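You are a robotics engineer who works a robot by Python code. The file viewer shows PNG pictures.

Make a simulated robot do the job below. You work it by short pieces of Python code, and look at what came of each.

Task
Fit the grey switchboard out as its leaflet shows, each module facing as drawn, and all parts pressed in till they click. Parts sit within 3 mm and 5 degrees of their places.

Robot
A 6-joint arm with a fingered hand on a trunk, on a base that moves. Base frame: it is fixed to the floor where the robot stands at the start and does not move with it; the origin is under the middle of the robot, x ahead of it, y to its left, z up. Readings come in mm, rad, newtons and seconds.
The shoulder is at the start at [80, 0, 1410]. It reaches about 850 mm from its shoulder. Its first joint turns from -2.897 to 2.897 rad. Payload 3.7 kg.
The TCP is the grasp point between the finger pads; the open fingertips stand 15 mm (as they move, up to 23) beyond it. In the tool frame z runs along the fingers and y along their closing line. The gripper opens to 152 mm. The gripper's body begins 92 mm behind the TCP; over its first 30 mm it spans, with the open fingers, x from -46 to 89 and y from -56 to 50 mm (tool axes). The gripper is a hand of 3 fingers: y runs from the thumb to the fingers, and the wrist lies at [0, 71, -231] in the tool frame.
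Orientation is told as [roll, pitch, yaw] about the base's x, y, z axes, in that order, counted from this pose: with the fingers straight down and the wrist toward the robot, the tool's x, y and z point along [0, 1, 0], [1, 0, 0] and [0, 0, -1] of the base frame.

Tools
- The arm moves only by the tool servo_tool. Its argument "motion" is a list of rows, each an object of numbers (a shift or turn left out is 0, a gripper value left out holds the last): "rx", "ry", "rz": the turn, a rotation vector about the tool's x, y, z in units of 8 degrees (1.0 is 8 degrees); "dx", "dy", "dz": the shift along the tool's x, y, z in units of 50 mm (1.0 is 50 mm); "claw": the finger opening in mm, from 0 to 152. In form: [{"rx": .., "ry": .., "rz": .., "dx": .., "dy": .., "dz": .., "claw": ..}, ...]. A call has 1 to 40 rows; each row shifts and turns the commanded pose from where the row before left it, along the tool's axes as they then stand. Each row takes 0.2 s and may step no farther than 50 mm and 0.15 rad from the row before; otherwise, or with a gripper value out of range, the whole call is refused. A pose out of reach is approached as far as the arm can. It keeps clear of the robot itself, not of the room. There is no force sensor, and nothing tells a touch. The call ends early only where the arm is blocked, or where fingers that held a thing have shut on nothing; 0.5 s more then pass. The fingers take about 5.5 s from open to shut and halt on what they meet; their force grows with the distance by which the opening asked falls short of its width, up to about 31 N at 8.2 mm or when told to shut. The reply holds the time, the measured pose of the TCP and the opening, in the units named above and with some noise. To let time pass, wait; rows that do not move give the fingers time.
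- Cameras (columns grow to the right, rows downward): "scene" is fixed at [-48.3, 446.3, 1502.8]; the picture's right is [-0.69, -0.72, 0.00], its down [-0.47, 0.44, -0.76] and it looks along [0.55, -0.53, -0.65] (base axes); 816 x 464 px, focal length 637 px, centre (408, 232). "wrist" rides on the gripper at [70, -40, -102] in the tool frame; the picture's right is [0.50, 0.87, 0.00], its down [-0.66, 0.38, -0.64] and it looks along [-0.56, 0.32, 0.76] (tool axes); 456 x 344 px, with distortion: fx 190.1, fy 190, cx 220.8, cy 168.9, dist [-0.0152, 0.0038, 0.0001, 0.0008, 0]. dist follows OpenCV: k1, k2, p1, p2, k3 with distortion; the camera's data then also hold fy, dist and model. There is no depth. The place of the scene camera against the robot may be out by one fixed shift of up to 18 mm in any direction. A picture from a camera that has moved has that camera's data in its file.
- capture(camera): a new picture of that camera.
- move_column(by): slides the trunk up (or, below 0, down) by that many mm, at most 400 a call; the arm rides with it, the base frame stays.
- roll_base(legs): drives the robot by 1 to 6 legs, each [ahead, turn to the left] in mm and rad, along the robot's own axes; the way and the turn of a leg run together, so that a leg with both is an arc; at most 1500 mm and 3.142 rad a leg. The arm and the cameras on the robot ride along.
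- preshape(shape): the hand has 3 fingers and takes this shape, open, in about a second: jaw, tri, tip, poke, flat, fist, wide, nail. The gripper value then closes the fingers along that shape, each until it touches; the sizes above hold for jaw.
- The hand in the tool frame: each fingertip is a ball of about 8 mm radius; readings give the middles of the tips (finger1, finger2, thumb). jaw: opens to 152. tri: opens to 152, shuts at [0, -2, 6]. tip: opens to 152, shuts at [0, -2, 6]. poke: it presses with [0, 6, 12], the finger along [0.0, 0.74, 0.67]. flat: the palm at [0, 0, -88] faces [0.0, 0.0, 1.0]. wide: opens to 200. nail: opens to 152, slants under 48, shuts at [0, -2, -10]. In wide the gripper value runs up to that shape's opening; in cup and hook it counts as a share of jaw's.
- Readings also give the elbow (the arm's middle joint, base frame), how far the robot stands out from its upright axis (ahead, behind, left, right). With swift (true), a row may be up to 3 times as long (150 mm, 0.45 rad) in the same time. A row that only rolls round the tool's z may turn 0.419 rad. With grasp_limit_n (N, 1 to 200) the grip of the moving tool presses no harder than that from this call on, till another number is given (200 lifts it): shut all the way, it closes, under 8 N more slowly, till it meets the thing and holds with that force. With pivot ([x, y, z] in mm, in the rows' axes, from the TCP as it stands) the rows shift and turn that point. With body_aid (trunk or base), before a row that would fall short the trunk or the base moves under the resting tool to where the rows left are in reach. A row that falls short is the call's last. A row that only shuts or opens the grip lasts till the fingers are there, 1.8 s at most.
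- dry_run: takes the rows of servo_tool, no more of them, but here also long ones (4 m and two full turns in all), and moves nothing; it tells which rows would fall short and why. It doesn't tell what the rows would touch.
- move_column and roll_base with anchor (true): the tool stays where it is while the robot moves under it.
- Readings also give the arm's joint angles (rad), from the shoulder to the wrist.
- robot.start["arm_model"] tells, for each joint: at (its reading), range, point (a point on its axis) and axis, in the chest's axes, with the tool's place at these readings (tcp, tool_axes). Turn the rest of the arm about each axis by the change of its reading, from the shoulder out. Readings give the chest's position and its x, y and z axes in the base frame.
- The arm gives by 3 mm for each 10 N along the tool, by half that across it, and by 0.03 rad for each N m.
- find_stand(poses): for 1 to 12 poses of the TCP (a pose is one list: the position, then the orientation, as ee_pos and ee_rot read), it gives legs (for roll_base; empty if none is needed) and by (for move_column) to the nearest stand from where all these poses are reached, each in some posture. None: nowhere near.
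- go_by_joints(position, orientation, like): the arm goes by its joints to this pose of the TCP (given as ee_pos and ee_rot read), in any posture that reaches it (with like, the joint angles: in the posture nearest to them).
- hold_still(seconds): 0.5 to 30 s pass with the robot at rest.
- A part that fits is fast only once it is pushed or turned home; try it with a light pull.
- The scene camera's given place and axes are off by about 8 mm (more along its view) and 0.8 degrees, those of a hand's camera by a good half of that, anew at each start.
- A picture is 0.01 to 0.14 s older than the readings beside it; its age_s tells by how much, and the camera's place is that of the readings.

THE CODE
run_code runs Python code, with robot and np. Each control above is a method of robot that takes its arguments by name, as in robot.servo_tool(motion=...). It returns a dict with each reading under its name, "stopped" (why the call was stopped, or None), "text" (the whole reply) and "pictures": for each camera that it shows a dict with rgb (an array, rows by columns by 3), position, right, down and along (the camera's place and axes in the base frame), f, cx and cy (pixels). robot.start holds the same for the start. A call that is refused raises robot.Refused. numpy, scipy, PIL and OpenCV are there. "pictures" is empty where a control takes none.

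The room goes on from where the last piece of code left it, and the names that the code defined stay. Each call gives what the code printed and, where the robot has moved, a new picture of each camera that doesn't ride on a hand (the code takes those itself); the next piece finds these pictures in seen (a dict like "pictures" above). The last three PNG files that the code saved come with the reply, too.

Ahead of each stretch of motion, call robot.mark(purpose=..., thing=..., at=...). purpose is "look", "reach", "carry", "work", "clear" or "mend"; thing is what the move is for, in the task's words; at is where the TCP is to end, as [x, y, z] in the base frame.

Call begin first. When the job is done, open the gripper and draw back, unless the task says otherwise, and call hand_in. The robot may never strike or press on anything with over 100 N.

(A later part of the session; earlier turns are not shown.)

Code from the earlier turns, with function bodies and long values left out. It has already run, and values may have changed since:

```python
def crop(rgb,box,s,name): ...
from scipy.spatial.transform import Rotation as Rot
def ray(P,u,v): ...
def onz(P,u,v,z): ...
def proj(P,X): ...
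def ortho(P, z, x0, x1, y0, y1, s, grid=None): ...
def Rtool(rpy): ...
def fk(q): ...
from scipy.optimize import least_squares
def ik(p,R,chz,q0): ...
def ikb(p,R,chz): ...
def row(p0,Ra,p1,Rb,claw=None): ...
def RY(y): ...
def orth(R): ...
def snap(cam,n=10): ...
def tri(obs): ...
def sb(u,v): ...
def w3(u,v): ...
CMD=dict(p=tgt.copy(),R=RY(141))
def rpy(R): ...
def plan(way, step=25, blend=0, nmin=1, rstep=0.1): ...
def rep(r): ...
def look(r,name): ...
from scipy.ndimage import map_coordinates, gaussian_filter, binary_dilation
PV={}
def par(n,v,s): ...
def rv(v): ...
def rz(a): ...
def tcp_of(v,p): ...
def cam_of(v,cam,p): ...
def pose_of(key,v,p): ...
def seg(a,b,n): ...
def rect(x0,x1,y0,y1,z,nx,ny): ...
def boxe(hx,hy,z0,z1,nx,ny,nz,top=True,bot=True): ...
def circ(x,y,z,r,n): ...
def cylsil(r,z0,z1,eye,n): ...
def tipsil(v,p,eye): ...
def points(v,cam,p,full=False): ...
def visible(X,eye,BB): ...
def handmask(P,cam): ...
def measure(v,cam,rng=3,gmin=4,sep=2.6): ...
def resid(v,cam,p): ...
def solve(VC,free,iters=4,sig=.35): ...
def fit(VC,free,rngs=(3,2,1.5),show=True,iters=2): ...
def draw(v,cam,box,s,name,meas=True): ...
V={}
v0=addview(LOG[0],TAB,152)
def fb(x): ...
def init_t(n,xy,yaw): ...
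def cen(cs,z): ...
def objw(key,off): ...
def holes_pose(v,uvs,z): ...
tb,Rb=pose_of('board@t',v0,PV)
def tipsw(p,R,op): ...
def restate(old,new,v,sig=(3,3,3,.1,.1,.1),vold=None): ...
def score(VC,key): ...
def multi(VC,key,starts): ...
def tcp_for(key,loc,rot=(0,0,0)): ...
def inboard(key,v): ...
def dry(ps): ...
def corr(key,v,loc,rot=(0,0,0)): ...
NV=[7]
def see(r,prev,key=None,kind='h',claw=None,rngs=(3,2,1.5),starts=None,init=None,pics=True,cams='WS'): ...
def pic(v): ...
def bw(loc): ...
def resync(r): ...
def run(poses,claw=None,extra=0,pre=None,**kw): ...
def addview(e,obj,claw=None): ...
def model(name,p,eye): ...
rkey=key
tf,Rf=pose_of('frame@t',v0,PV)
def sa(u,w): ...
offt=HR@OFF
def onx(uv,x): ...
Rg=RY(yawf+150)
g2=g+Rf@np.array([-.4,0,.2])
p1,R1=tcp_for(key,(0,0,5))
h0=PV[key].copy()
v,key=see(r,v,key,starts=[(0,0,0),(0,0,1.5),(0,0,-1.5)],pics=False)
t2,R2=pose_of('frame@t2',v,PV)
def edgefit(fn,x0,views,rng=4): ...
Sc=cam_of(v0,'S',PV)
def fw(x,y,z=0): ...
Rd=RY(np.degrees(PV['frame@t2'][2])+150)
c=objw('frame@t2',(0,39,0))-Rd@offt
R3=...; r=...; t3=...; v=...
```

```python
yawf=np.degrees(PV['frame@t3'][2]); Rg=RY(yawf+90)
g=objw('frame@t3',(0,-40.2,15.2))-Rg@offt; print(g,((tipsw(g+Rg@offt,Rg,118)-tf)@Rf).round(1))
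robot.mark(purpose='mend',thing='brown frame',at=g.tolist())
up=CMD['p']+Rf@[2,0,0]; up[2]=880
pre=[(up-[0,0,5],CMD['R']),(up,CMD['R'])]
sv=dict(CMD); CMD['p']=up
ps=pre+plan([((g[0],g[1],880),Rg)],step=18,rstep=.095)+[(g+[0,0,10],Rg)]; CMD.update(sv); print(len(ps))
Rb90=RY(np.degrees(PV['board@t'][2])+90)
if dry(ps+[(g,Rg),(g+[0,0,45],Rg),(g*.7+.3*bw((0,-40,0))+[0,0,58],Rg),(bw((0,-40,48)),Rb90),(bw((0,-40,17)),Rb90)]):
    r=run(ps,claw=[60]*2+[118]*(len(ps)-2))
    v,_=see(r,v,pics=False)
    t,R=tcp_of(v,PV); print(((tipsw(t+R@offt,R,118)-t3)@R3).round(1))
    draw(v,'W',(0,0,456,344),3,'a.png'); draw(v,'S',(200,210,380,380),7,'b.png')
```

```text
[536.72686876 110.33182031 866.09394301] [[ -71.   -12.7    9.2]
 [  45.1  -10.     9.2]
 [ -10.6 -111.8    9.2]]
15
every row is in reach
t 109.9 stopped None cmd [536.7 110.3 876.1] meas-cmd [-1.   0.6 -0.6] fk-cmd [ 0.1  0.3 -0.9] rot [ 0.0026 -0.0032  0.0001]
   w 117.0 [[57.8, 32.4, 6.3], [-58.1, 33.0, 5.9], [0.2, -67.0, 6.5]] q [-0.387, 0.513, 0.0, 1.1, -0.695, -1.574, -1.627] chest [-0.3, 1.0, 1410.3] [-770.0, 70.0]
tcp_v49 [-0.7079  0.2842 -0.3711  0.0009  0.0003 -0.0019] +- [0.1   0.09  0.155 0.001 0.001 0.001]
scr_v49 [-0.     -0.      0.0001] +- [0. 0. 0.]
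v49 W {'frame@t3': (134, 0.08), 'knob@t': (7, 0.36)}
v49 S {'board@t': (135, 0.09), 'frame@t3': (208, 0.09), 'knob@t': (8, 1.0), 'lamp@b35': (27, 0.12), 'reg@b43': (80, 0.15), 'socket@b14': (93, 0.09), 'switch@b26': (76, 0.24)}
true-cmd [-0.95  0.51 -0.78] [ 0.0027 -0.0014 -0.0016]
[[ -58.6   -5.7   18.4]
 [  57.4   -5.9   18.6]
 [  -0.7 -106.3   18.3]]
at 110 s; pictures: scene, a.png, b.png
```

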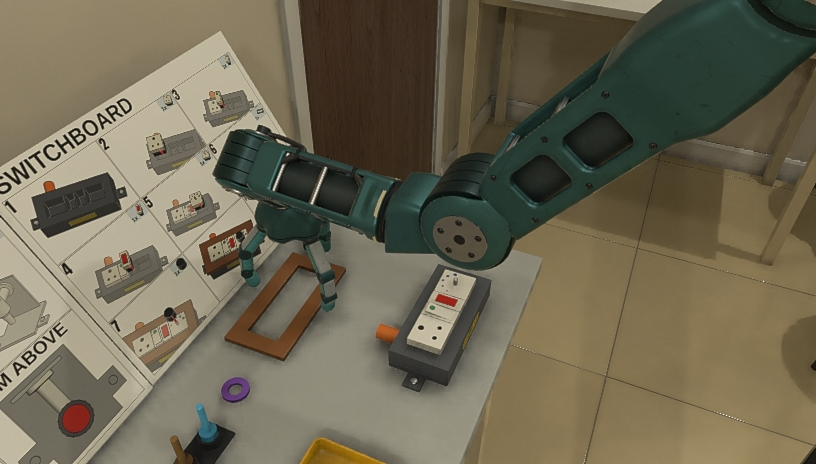

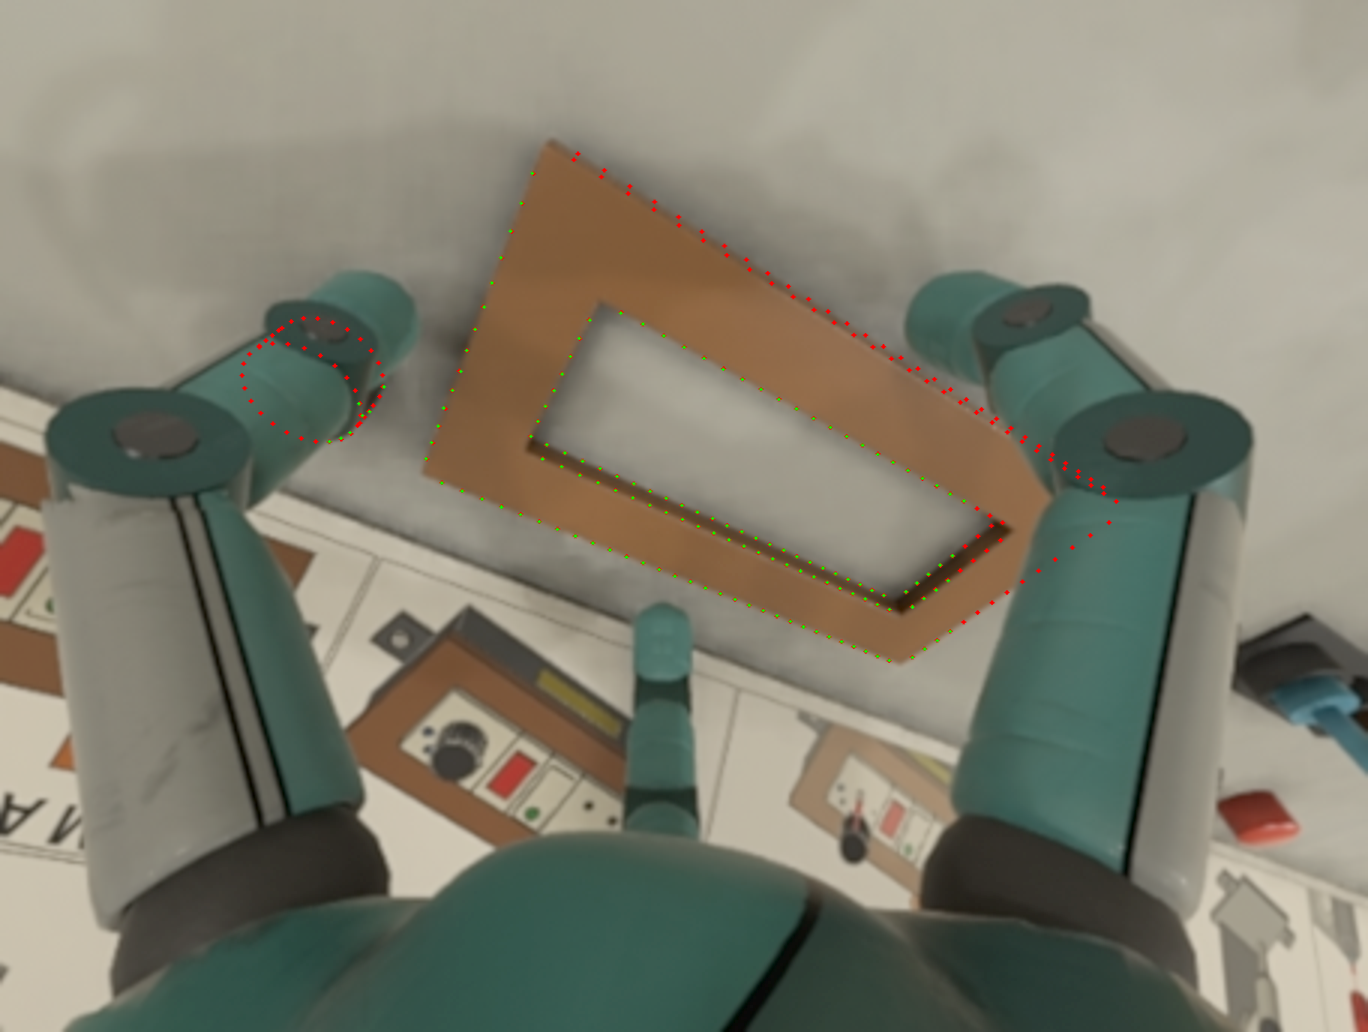

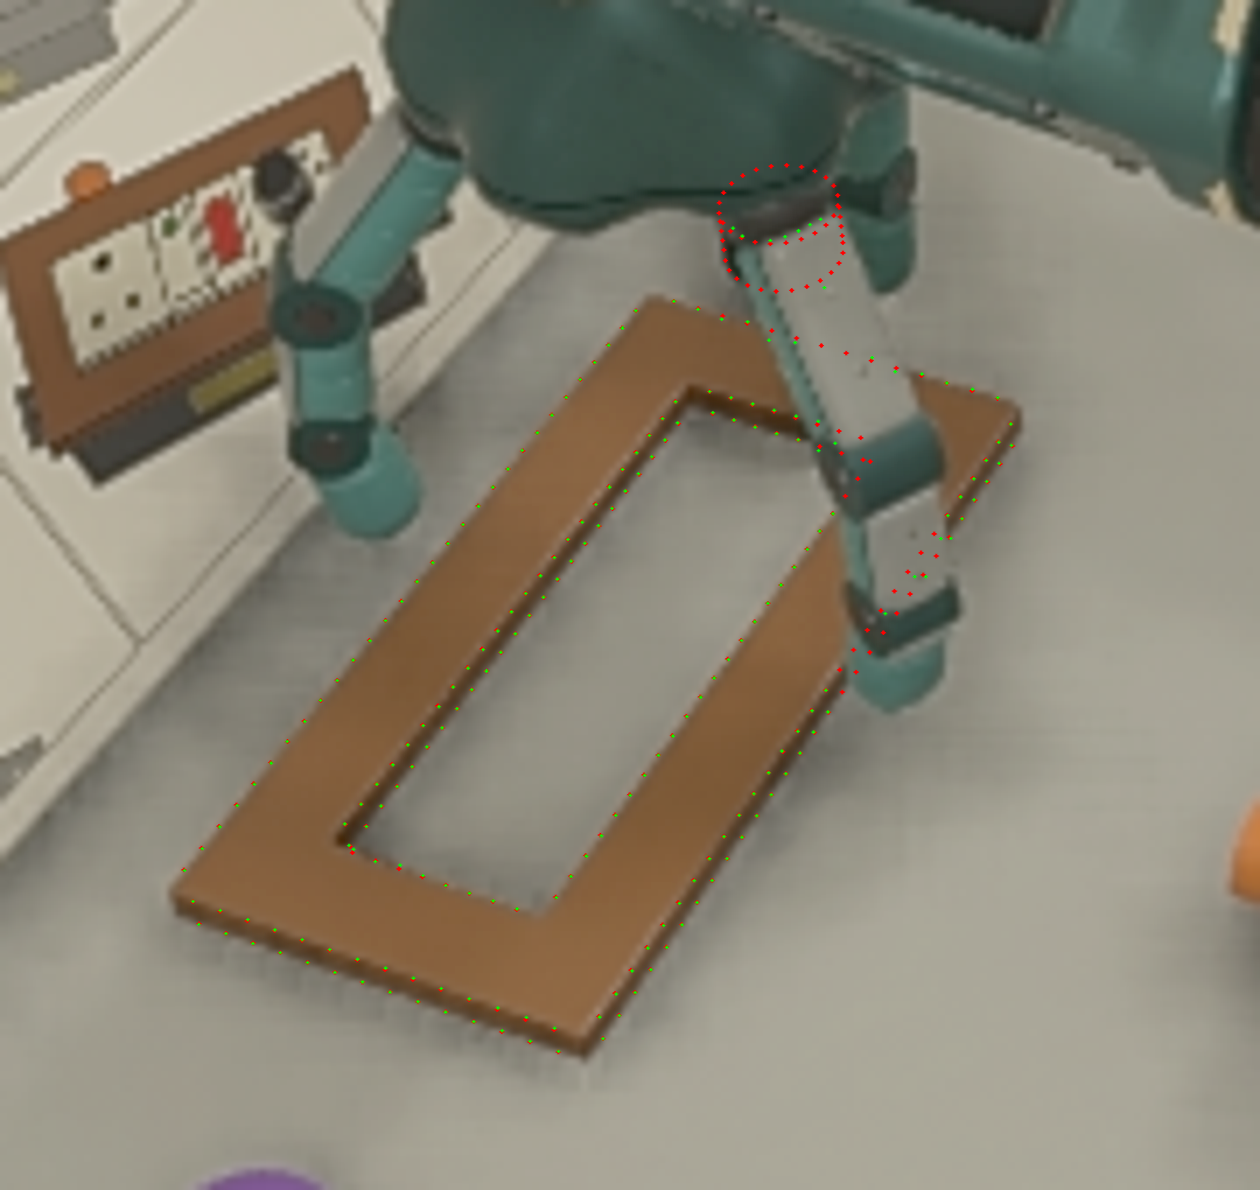

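```python
g2=g+R3@np.array([.6,-.9,-.1])
r=run([(g2+[0,0,z],Rg) for z in (7,3.5,1,0)],claw=[118,118,118,118,100],extra=3,grasp_limit_n=5)
v,key=see(r,v,'frame@t3',starts=[(0,0,0),(1.5,-1.5,0),(-1.5,-1.5,0)],pics=False)
def frep():
    t,R=pose_of(key,v,PV); print('frame moved',(R3.T@(t-t3)).round(2),Rot.from_matrix(R3.T@R).as_rotvec().round(4))
    tt,RR=tcp_of(v,PV); print('tips in frame',((tt+RR@offt+np.array(r['fingertips'])@RR.T-t)@R).round(1))
frep()
draw(v,'W',(0,0,456,344),3,'a.png'); draw(v,'S',(200,210,380,380),7,'b.png')
```

```text
t 112.6 stopped None cmd [537.6 109.8 866. ] meas-cmd [ 0.2 -0.1  0.2] fk-cmd [-0.4 -0.4 -0.5] rot [ 0.0026 -0.0032  0.0021]
   w 102.6 [[52.2, 30.4, 5.8], [-50.0, 29.3, 5.7], [-0.3, -58.0, 5.9]] q [-0.384, 0.518, 0.0, 1.054, -0.695, -1.541, -1.604] chest [-0.3, 1.0, 1410.3] [-770.0, 70.0]
score 208.07748395535322
tcp_v50 [-1.0139  0.5122 -0.4655  0.0004  0.0001  0.0005] +- [0.261 0.138 0.318 0.001 0.001 0.001]
scr_v50 [-0.0001 -0.     -0.    ] +- [0. 0. 0.]
frame@h50 [-19.4485  34.885  -17.5566  -0.0023   0.0025   0.5188] +- [0.098 0.092 0.163 0.002 0.002 0.001]
v50 W {'frame@h50': (125, 0.07), 'knob@t': (6, 0.35)}
v50 S {'board@t': (135, 0.08), 'frame@h50': (197, 0.07), 'knob@t': (5, 0.85), 'lamp@b35': (27, 0.08), 'reg@b43': (80, 0.16), 'socket@b14': (93, 0.09), 'switch@b26': (76, 0.22)}
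true-cmd [-1.08  0.38 -0.58] [ 0.0022 -0.0014  0.0016]
in board [210.529  43.815 -31.268] [-0.     0.001  0.02 ]
frame moved [-1.55 -1.44  0.03] [-0.0001  0.0008 -0.0032]
tips in frame [[-50.9  -8.7   8.6]
 [ 51.3  -9.3   9. ]
 [  2.  -96.8   8.5]]
at 113 s; pictures: scene, a.png, b.png
```

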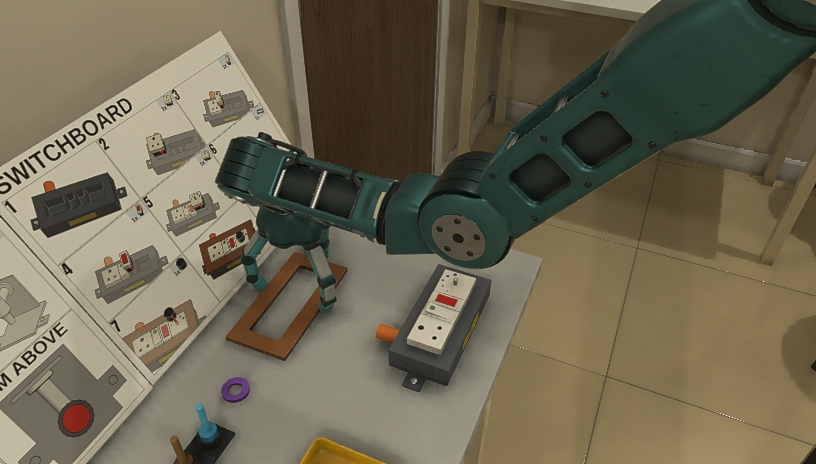

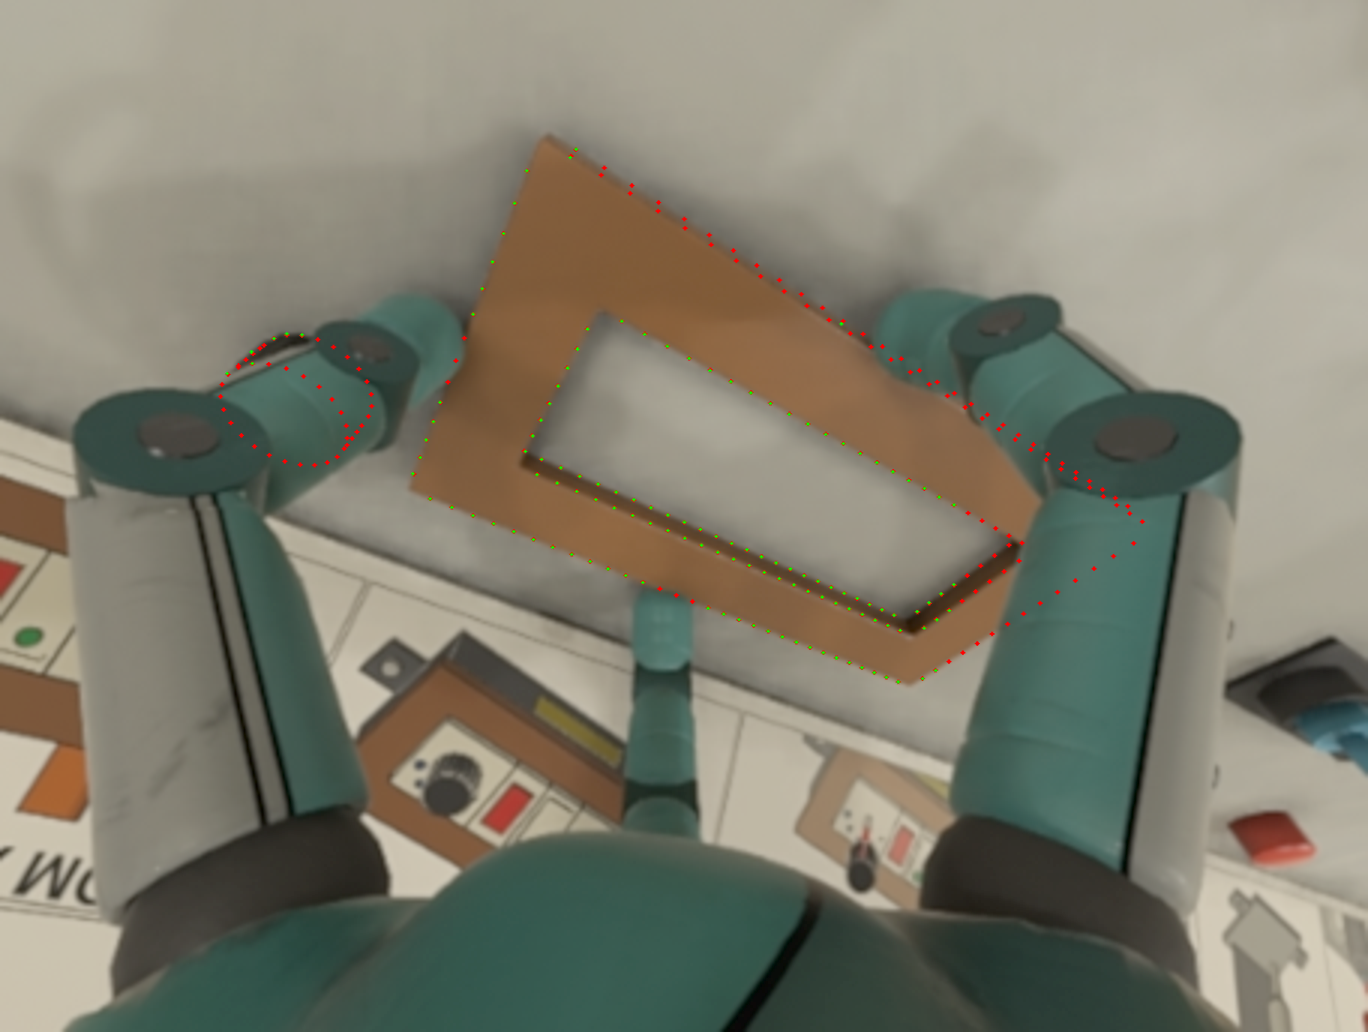

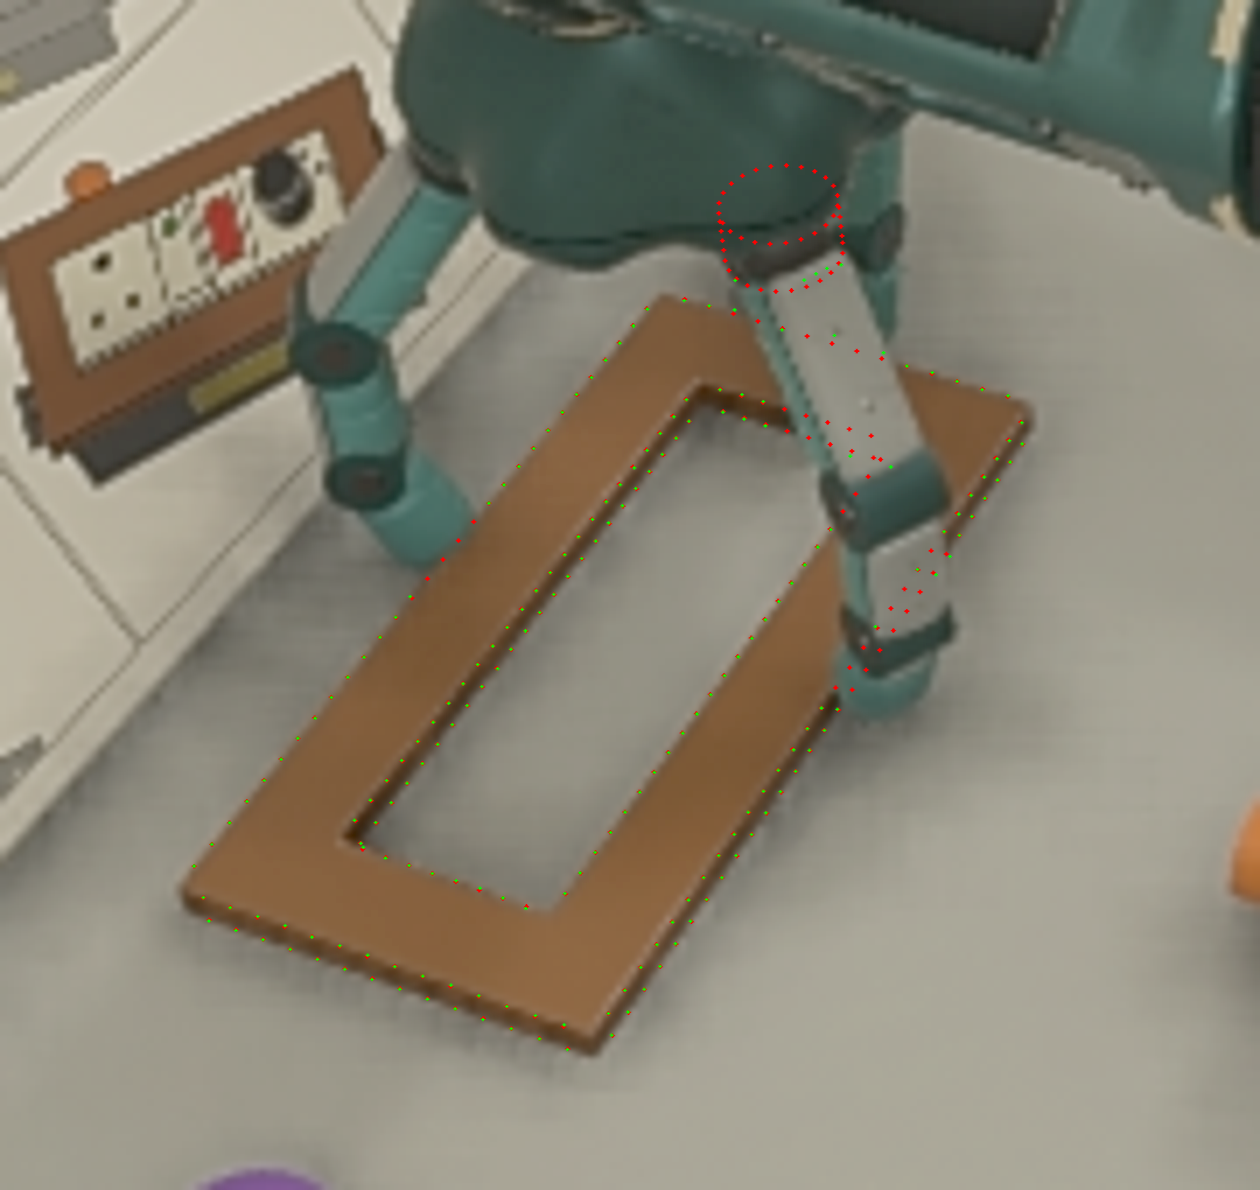

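```python
h0=PV[key].copy()
p1,R1=tcp_for(key,(0,0,5))
robot.mark(purpose='carry',thing='brown frame',at=p1.tolist())
r=run([(g2+[0,0,z],Rg) for z in (1,2.7,4.5)])
v,key=see(r,v,key,starts=[(0,0,0),(0,0,-2),(0,0,-4)],pics=False); frep(); print((PV[key]-h0).round(3))
draw(v,'W',(0,0,456,344),3,'a.png'); draw(v,'S',(200,210,380,380),7,'b.png')
```

```text
t 113.5 stopped None cmd [537.6 109.8 870.5] meas-cmd [ 0.1  1.9 -2.4] fk-cmd [-0.7  0.4 -1.8] rot [ 0.0026 -0.0032  0.0021]
   w 102.8 [[52.2, 30.4, 5.8], [-50.0, 29.3, 5.7], [-0.3, -58.0, 5.9]] q [-0.386, 0.517, 0.0, 1.068, -0.695, -1.552, -1.613] chest [-0.2, 1.0, 1410.3] [-770.0, 70.0]
score 247.2777819709571
tcp_v51 [-1.2143 -0.4355 -0.4932  0.0006 -0.0004 -0.0005] +- [0.343 0.148 0.439 0.002 0.002 0.001]
scr_v51 [-0.0001 -0.      0.    ] +- [0. 0. 0.]
frame@h51 [-19.604   34.8702 -17.6753  -0.0083   0.0054   0.5183] +- [0.107 0.098 0.182 0.002 0.002 0.001]
v51 W {'frame@h51': (123, 0.08), 'knob@t': (6, 0.29)}
v51 S {'board@t': (135, 0.07), 'frame@h51': (195, 0.07), 'knob@t': (5, 0.72), 'lamp@b35': (27, 0.09), 'reg@b43': (80, 0.16), 'socket@b14': (93, 0.09), 'switch@b26': (76, 0.22)}
true-cmd [-1.57  0.67 -2.07] [ 0.0033 -0.0023  0.0022]
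in board [210.05   44.347 -28.361] [-0.005  0.004  0.02 ]
frame moved [-2.02 -0.9   2.93] [-0.0045  0.0038 -0.0031]
tips in frame [[-50.8  -8.8   8.4]
 [ 51.4  -9.4   9.3]
 [  2.2 -96.9   8.2]]
[-0.155 -0.015 -0.119 -0.006  0.003 -0.001]
at 114 s; pictures: scene, a.png, b.png
```

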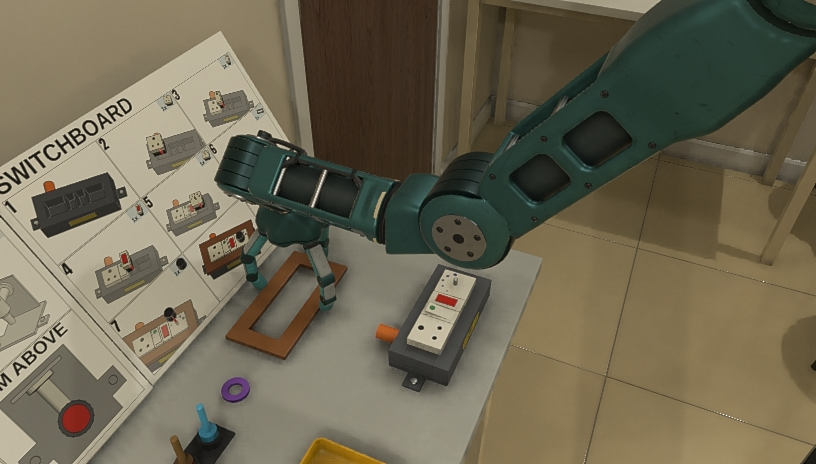

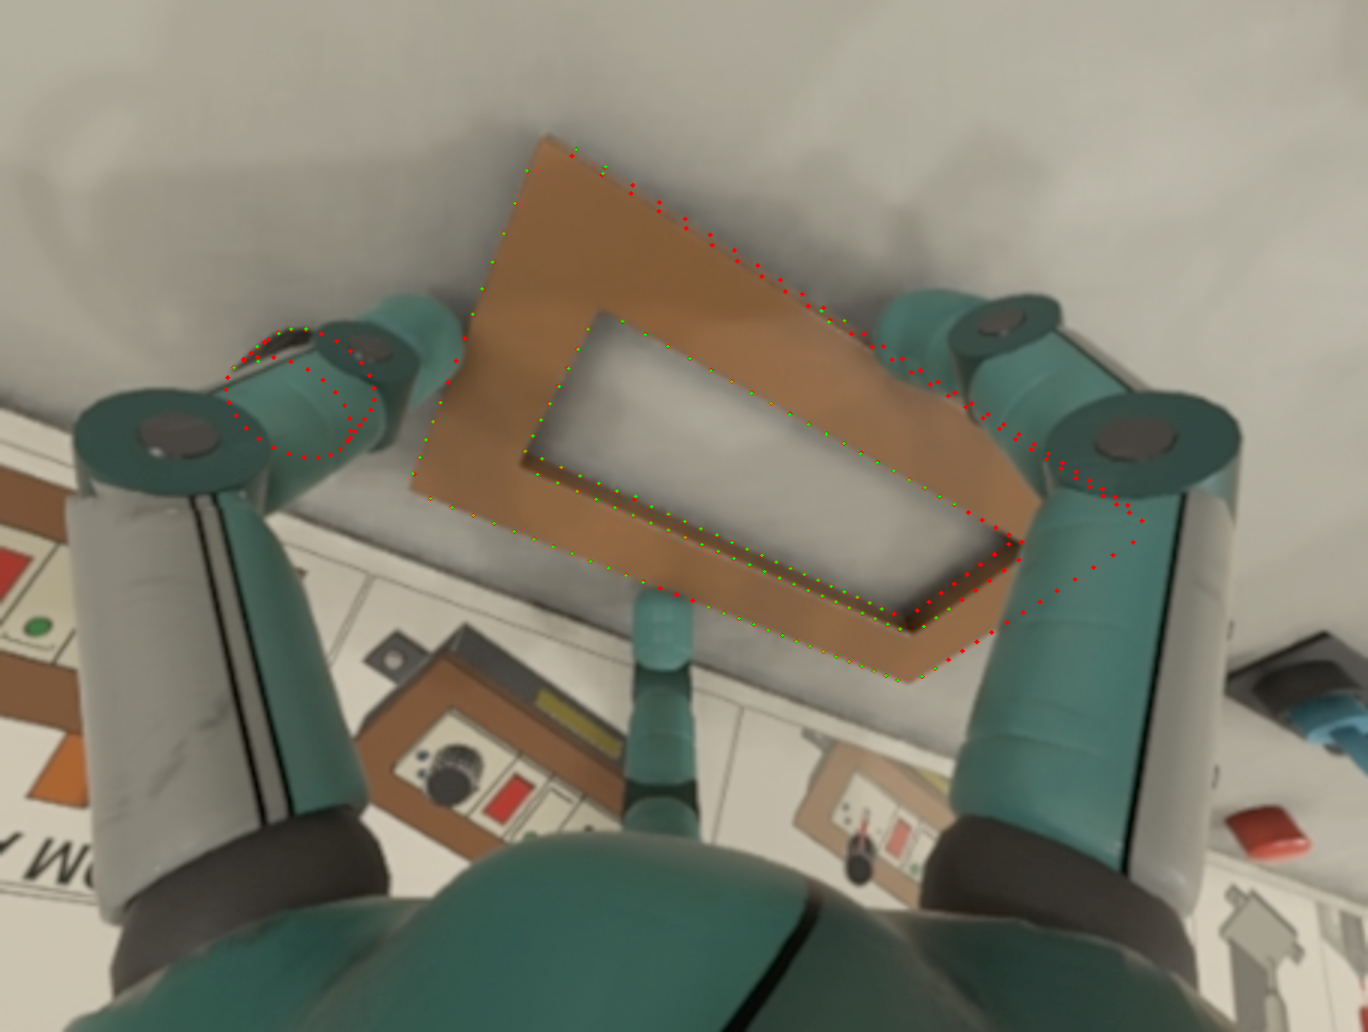

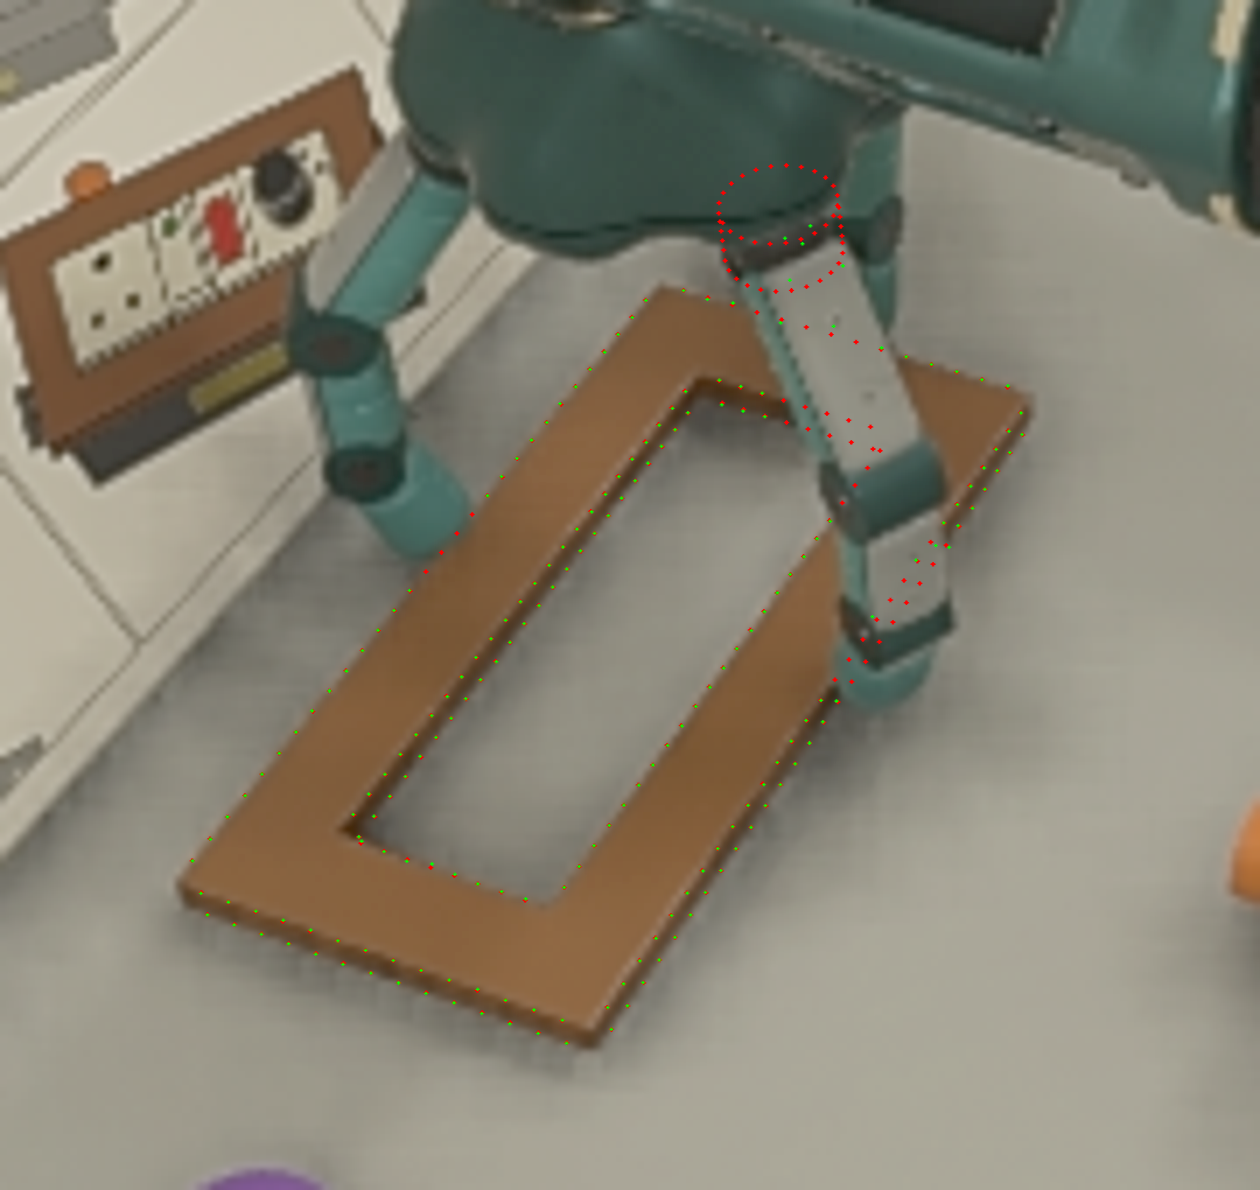

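```python
h1=PV[key].copy()
p=CMD['p'].copy()
ps=[(p+Rf@np.array(d,float),Rg) for d in ((-2,0,1.5),(-7,-.5,4),(-16,-2,6.5),(-28,-4,9),(-40,-6.5,11),(-51,-9,13),(-58,-10.5,14.5),(-61,-11,15))]
r=run(ps)
v,key=see(r,v,key,starts=[(0,0,0),(0,0,-2)],pics=False); frep(); print((PV[key]-h1).round(3))
draw(v,'W',(0,0,456,344),3,'a.png')
```

```text
t 115.6 stopped None cmd [485.9  75.7 885.5] meas-cmd [ 0.6 -0.2 -1.9] fk-cmd [-0.1  0.7 -0.9] rot [-0.0017  0.0036  0.0011]
   w 101.3 [[52.2, 30.4, 5.8], [-50.0, 29.3, 5.7], [-0.3, -58.0, 5.9]] q [-0.358, 0.314, 0.0, 1.461, -0.702, -1.682, -1.759] chest [-0.1, 1.0, 1410.3] [-770.0, 70.0]
score 230.45210520031293
tcp_v52 [-1.2338  0.3639 -0.8886 -0.0002 -0.0001  0.0007] +- [0.095 0.116 0.089 0.001 0.001 0.001]
scr_v52 [-0.0001 -0.0001 -0.    ] +- [0. 0. 0.]
frame@h52 [-19.5166  34.8388 -17.7462  -0.0067   0.0044   0.5179] +- [0.093 0.064 0.15  0.002 0.002 0.001]
v52 W {'board@t': (17, 0.14), 'frame@h52': (127, 0.07), 'knob@t': (13, 0.14)}
v52 S {'board@t': (112, 0.07), 'frame@h52': (189, 0.08), 'knob@t': (13, 0.09), 'lamp@b35': (27, 0.08), 'reg@b43': (47, 0.17), 'socket@b14': (93, 0.08), 'switch@b26': (76, 0.22)}
true-cmd [-1.1   0.53 -1.65] [-0.0012  0.0014  0.0021]
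in board [149.392  32.951 -13.107] [-0.006  0.008  0.02 ]
frame moved [-62.93 -10.88  18.19] [-0.0058  0.0077 -0.0037]
tips in frame [[-50.8  -8.8   8.6]
 [ 51.4  -9.3   9.3]
 [  2.2 -96.9   8.3]]
[ 0.087 -0.031 -0.071  0.002 -0.001 -0.   ]
at 116 s; pictures: scene, a.png
```

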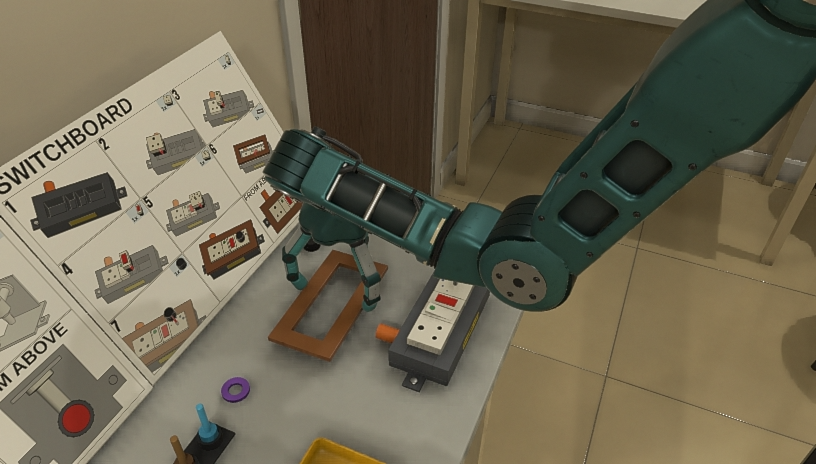

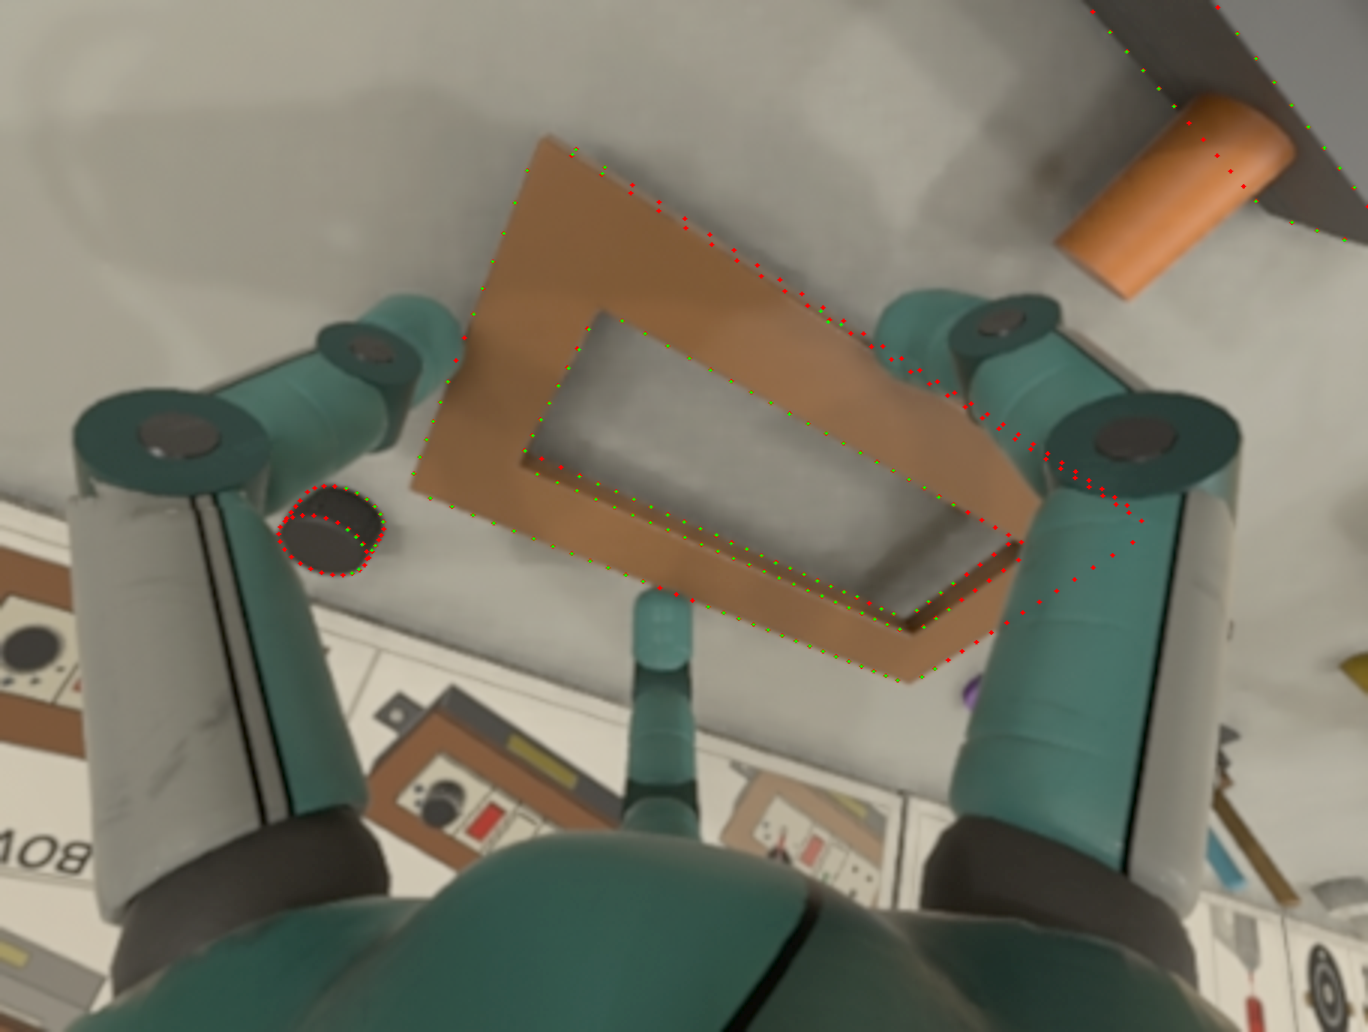

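```python
way=[tcp_for(key,l) for l in ((125,27,17),(85,18,29.5),(0,0,29.5),(0,0,17))]
ps=plan(way,step=14,blend=8); print([(Rb.T@(p-way[-1][0])+[0,0,17]).round() for p,_ in ps])
print([ik(p,R,1410,r['joint angles'])[0][5].round(2) for p,R in way])
if dry(ps):
    r=run(ps)
    v,key=see(r,v,key,starts=[(0,0,0),(0,0,-2)],pics=False); print((PV[key]-h1).round(3))
    draw(v,'W',(0,0,456,344),3,'a.png'); draw(v,'S',(360,220,520,400),7,'b.png')
```

```text
[array([146.,  31.,  -6.]), array([137.,  29.,   4.]), array([127.,  28.,  14.]), array([116.,  25.,  20.]), array([103.,  22.,  24.]), array([90., 19., 28.]), array([76., 16., 30.]), array([63., 13., 30.]), array([49., 10., 30.]), array([35.,  8., 30.]), array([22.,  5., 30.]), array([ 8.,  2., 30.]), array([ 0.,  0., 24.]), array([ 0.,  0., 17.])]
[np.float64(-1.79), np.float64(-1.83), np.float64(-1.81), np.float64(-1.77)]
every row is in reach
t 118.9 stopped None cmd [359.5 -13.2 913.7] meas-cmd [-0.6  1.7 -0.4] fk-cmd [-0.5  0.6 -0.1] rot [0.0031 0.0046 0.0016]
   w 101.2 [[52.2, 30.4, 5.8], [-50.0, 29.3, 5.7], [-0.3, -58.0, 5.9]] q [-0.195, -0.093, 0.0, 2.096, -0.684, -1.768, -2.007] chest [-0.1, 0.9, 1410.3] [-770.0, 70.0]
score 180.7326104194462
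tcp_v53 [-1.2936  0.5789 -0.272  -0.0004  0.0005  0.0006] +- [0.053 0.068 0.102 0.001 0.001 0.001]
scr_v53 [ 0.0001 -0.     -0.0001] +- [0. 0. 0.]
frame@h53 [-19.482   34.809  -17.7635  -0.0068   0.0046   0.5172] +- [0.082 0.063 0.139 0.002 0.002 0.001]
v53 W {'board@t': (20, 0.19), 'frame@h53': (120, 0.08), 'knob@t': (14, 0.12), 'lamp@b35': (54, 0.17), 'reg@b43': (70, 0.22), 'socket@b14': (27, 0.18), 'switch@b26': (58, 0.19)}
v53 S {'board@t': (55, 0.13), 'frame@h53': (108, 0.11), 'knob@t': (28, 0.1), 'lamp@b35': (19, 0.12), 'reg@b43': (58, 0.18), 'socket@b14': (38, 0.1), 'switch@b26': (64, 0.21)}
true-cmd [-1.6   1.18 -0.41] [0.0016 0.0027 0.0017]
in board [-1.095  1.717 16.668] [0.002 0.002 0.001]
[ 0.122 -0.061 -0.088  0.001 -0.001 -0.001]
at 119 s; pictures: scene, a.png, b.png
```

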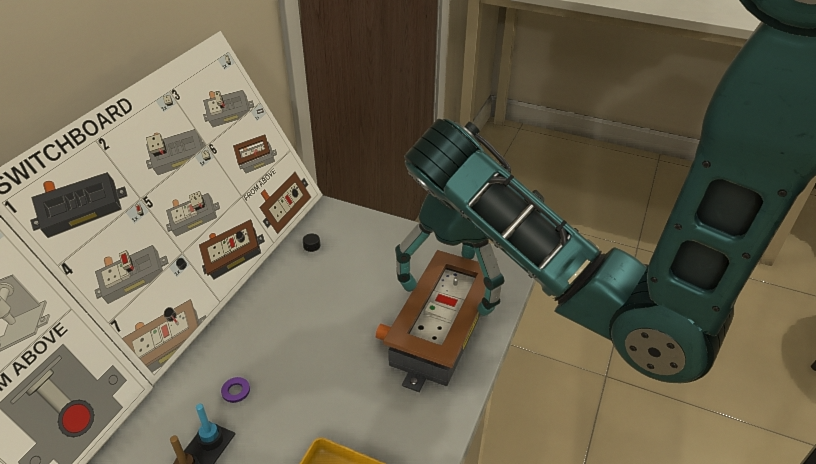

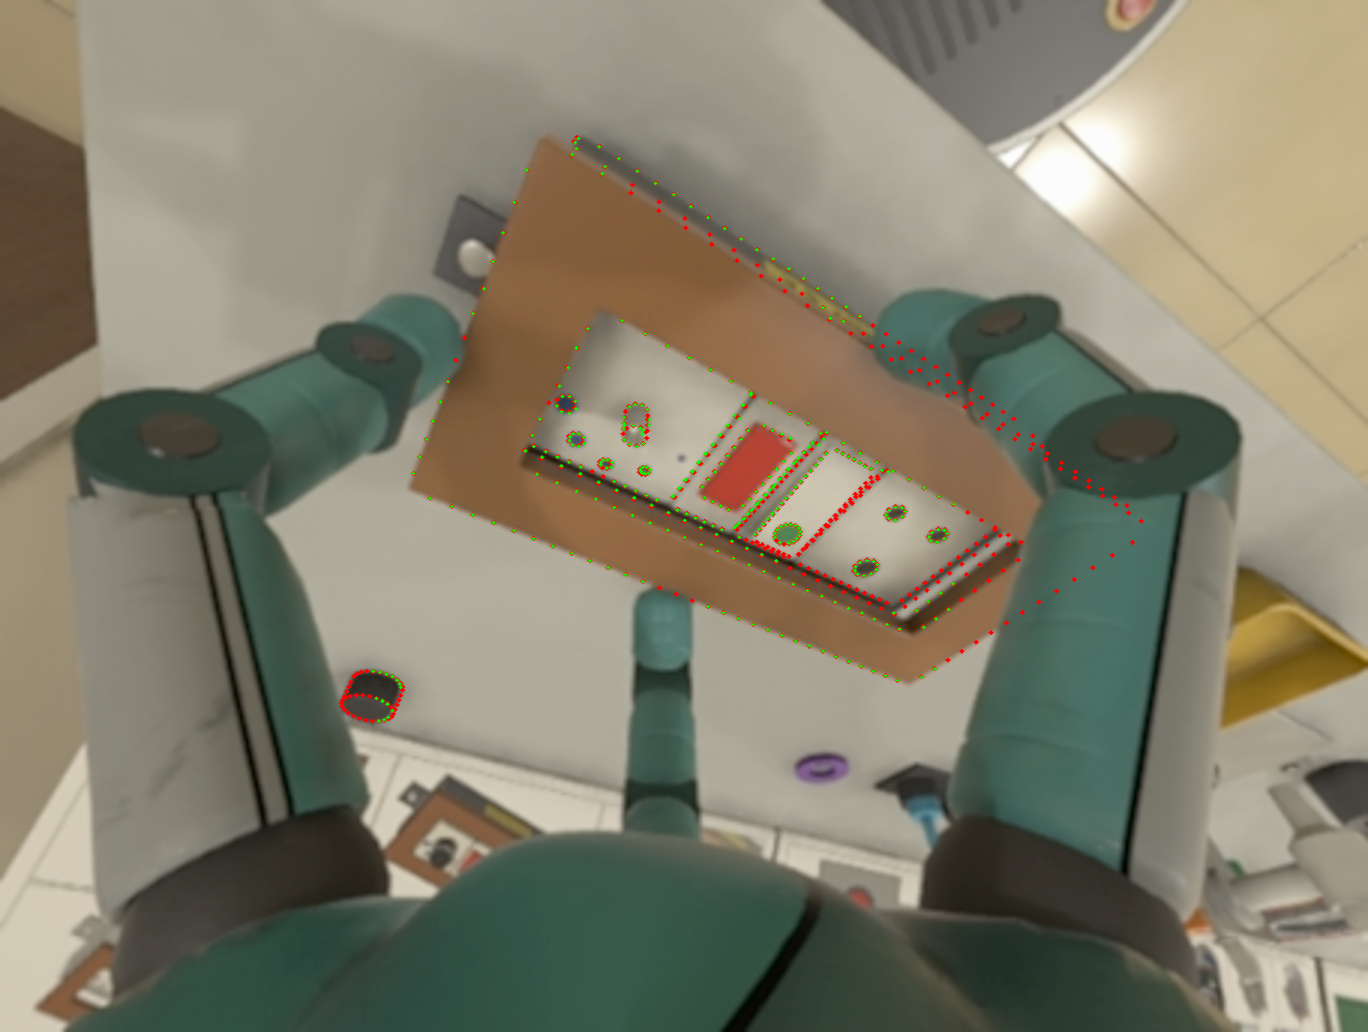

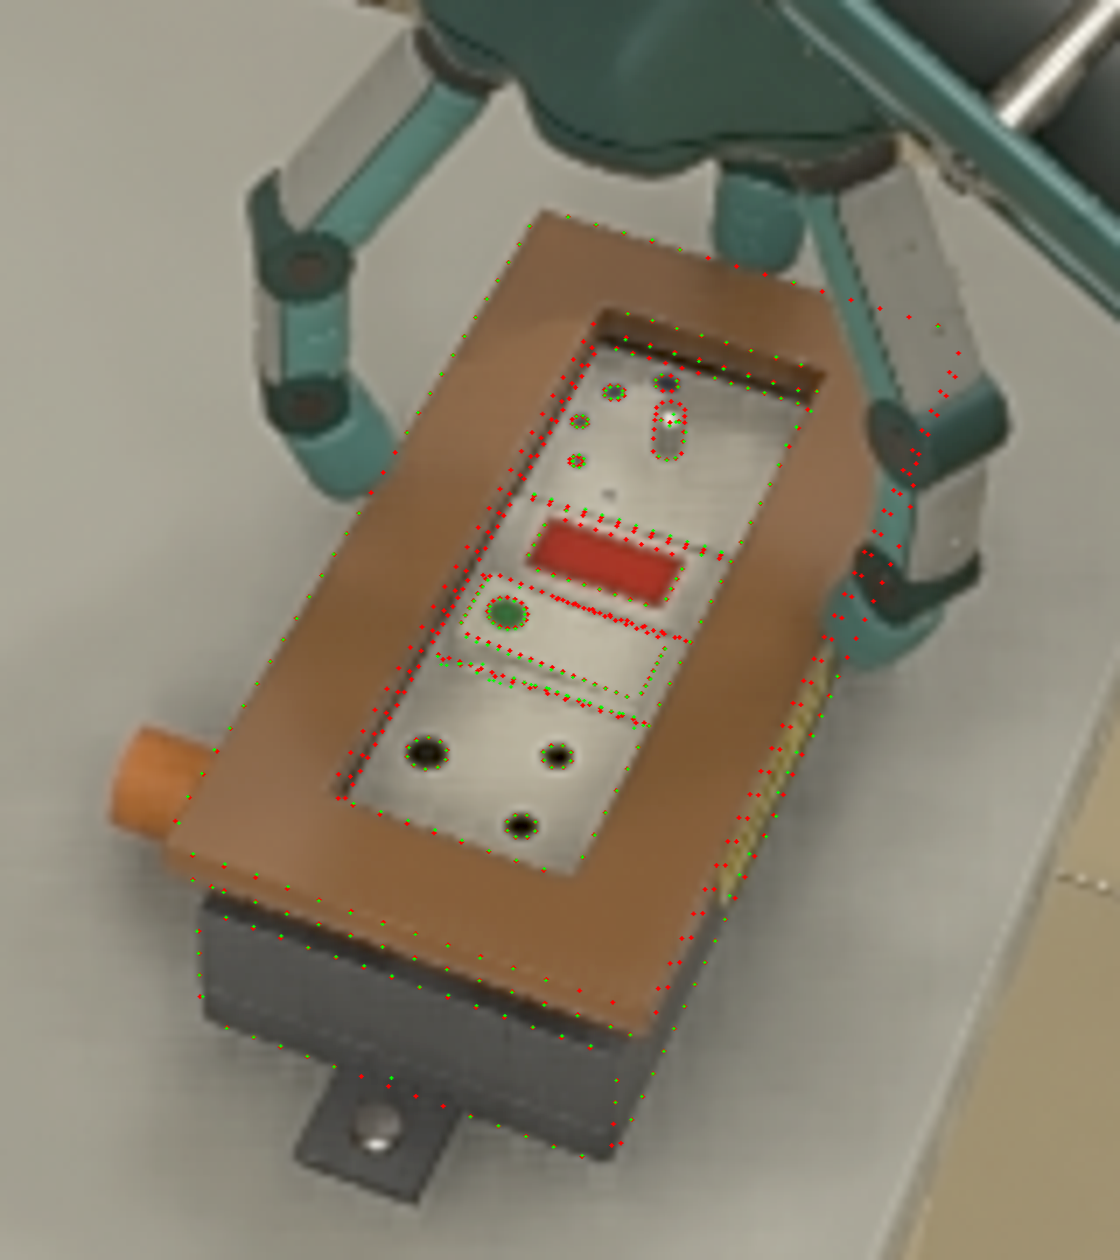

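```python
fit([(V['v49'],'S'),(v,'W'),(v,'S')],[rkey],(1.5,),show=False); print('regulator',PV[rkey].round(2))
r=run([corr(key,v,(0,0,z)) for z in (15.2,13.6)],extra=1)
v,key=see(r,v,key,pics=False)
pos,rot=inboard(key,v)
if np.abs(pos[:2]).max()<1.2:
    r=run([corr(key,v,(0,0,z)) for z in (13.1,12,10.5,9)])
    v,key=see(r,v,key,pics=False); print((PV[key]-h1).round(3))
draw(v,'W',(0,0,456,344),3,'a.png'); draw(v,'S',(360,220,520,400),7,'b.png')
```

```text
regulator [ -0.08 -45.05 -18.69   0.    -0.     0.01]
t 120.0 stopped None cmd [361.1 -14.4 910.8] meas-cmd [ 0.9 -0.2 -1.1] fk-cmd [-0.6  0.1 -1.4] rot [-0.0002  0.001   0.0036]
   w 101.2 [[52.2, 30.4, 5.8], [-50.0, 29.3, 5.7], [-0.3, -58.0, 5.9]] q [-0.195, -0.096, 0.0, 2.08, -0.689, -1.749, -1.995] chest [-0.2, 0.9, 1410.3] [-770.0, 70.0]
tcp_v54 [-1.0912  0.5494 -0.4767 -0.0017 -0.0008  0.0023] +- [0.053 0.066 0.101 0.001 0.001 0.001]
scr_v54 [ 0.     -0.0001 -0.    ] +- [0. 0. 0.]
frame@h54 [-19.4859  34.8058 -17.7346  -0.0071   0.0038   0.5169] +- [0.09  0.065 0.15  0.002 0.002 0.001]
v54 W {'board@t': (19, 0.25), 'frame@h54': (106, 0.08), 'knob@t': (17, 0.12), 'lamp@b35': (43, 0.12), 'reg@b43': (50, 0.15), 'socket@b14': (44, 0.14), 'switch@b26': (57, 0.27)}
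v54 S {'board@t': (53, 0.17), 'frame@h54': (102, 0.11), 'knob@t': (28, 0.09), 'lamp@b35': (17, 0.09), 'reg@b43': (48, 0.16), 'socket@b14': (49, 0.09), 'switch@b26': (64, 0.22)}
true-cmd [-1.07  0.54 -1.16] [-0.0024 -0.0002  0.0043]
in board [ 0.147 -0.888 12.693] [-0.005 -0.002  0.002]
t 121.3 stopped None cmd [360.6 -13.7 906.8] meas-cmd [ 0.6  0.6 -1.7] fk-cmd [-0.2  0.9 -0.9] rot [-0.0009  0.002  -0.003 ]
   w 101.2 [[52.2, 30.4, 5.8], [-50.0, 29.3, 5.7], [-0.3, -58.0, 5.9]] q [-0.194, -0.093, 0.0, 2.066, -0.682, -1.749, -1.986] chest [-0.3, 0.9, 1410.3] [-770.0, 70.0]
tcp_v55 [-1.0135  0.3384  0.0805 -0.0006  0.0003  0.0004] +- [0.05  0.067 0.096 0.001 0.001 0.001]
scr_v55 [-0. -0. -0.] +- [0. 0. 0.]
frame@h55 [-19.6788  34.6507 -17.4932  -0.0033   0.0067   0.5197] +- [0.097 0.065 0.161 0.002 0.003 0.001]
v55 W {'board@t': (18, 0.24), 'frame@h55': (92, 0.06), 'knob@t': (15, 0.1), 'lamp@b35': (49, 0.13), 'reg@b43': (60, 0.13), 'socket@b14': (41, 0.13), 'switch@b26': (60, 0.28)}
v55 S {'board@t': (38, 0.1), 'frame@h55': (86, 0.07), 'knob@t': (28, 0.09), 'lamp@b35': (17, 0.08), 'reg@b43': (56, 0.14), 'socket@b14': (38, 0.11), 'switch@b26': (64, 0.25)}
true-cmd [-0.93  0.78 -0.62] [-0.0009  0.0021 -0.0004]
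in board [0.143 0.167 9.87 ] [ 0.007  0.003 -0.002]
[-0.075 -0.219  0.182  0.005  0.001  0.001]
at 121 s; pictures: scene, a.png, b.png
```

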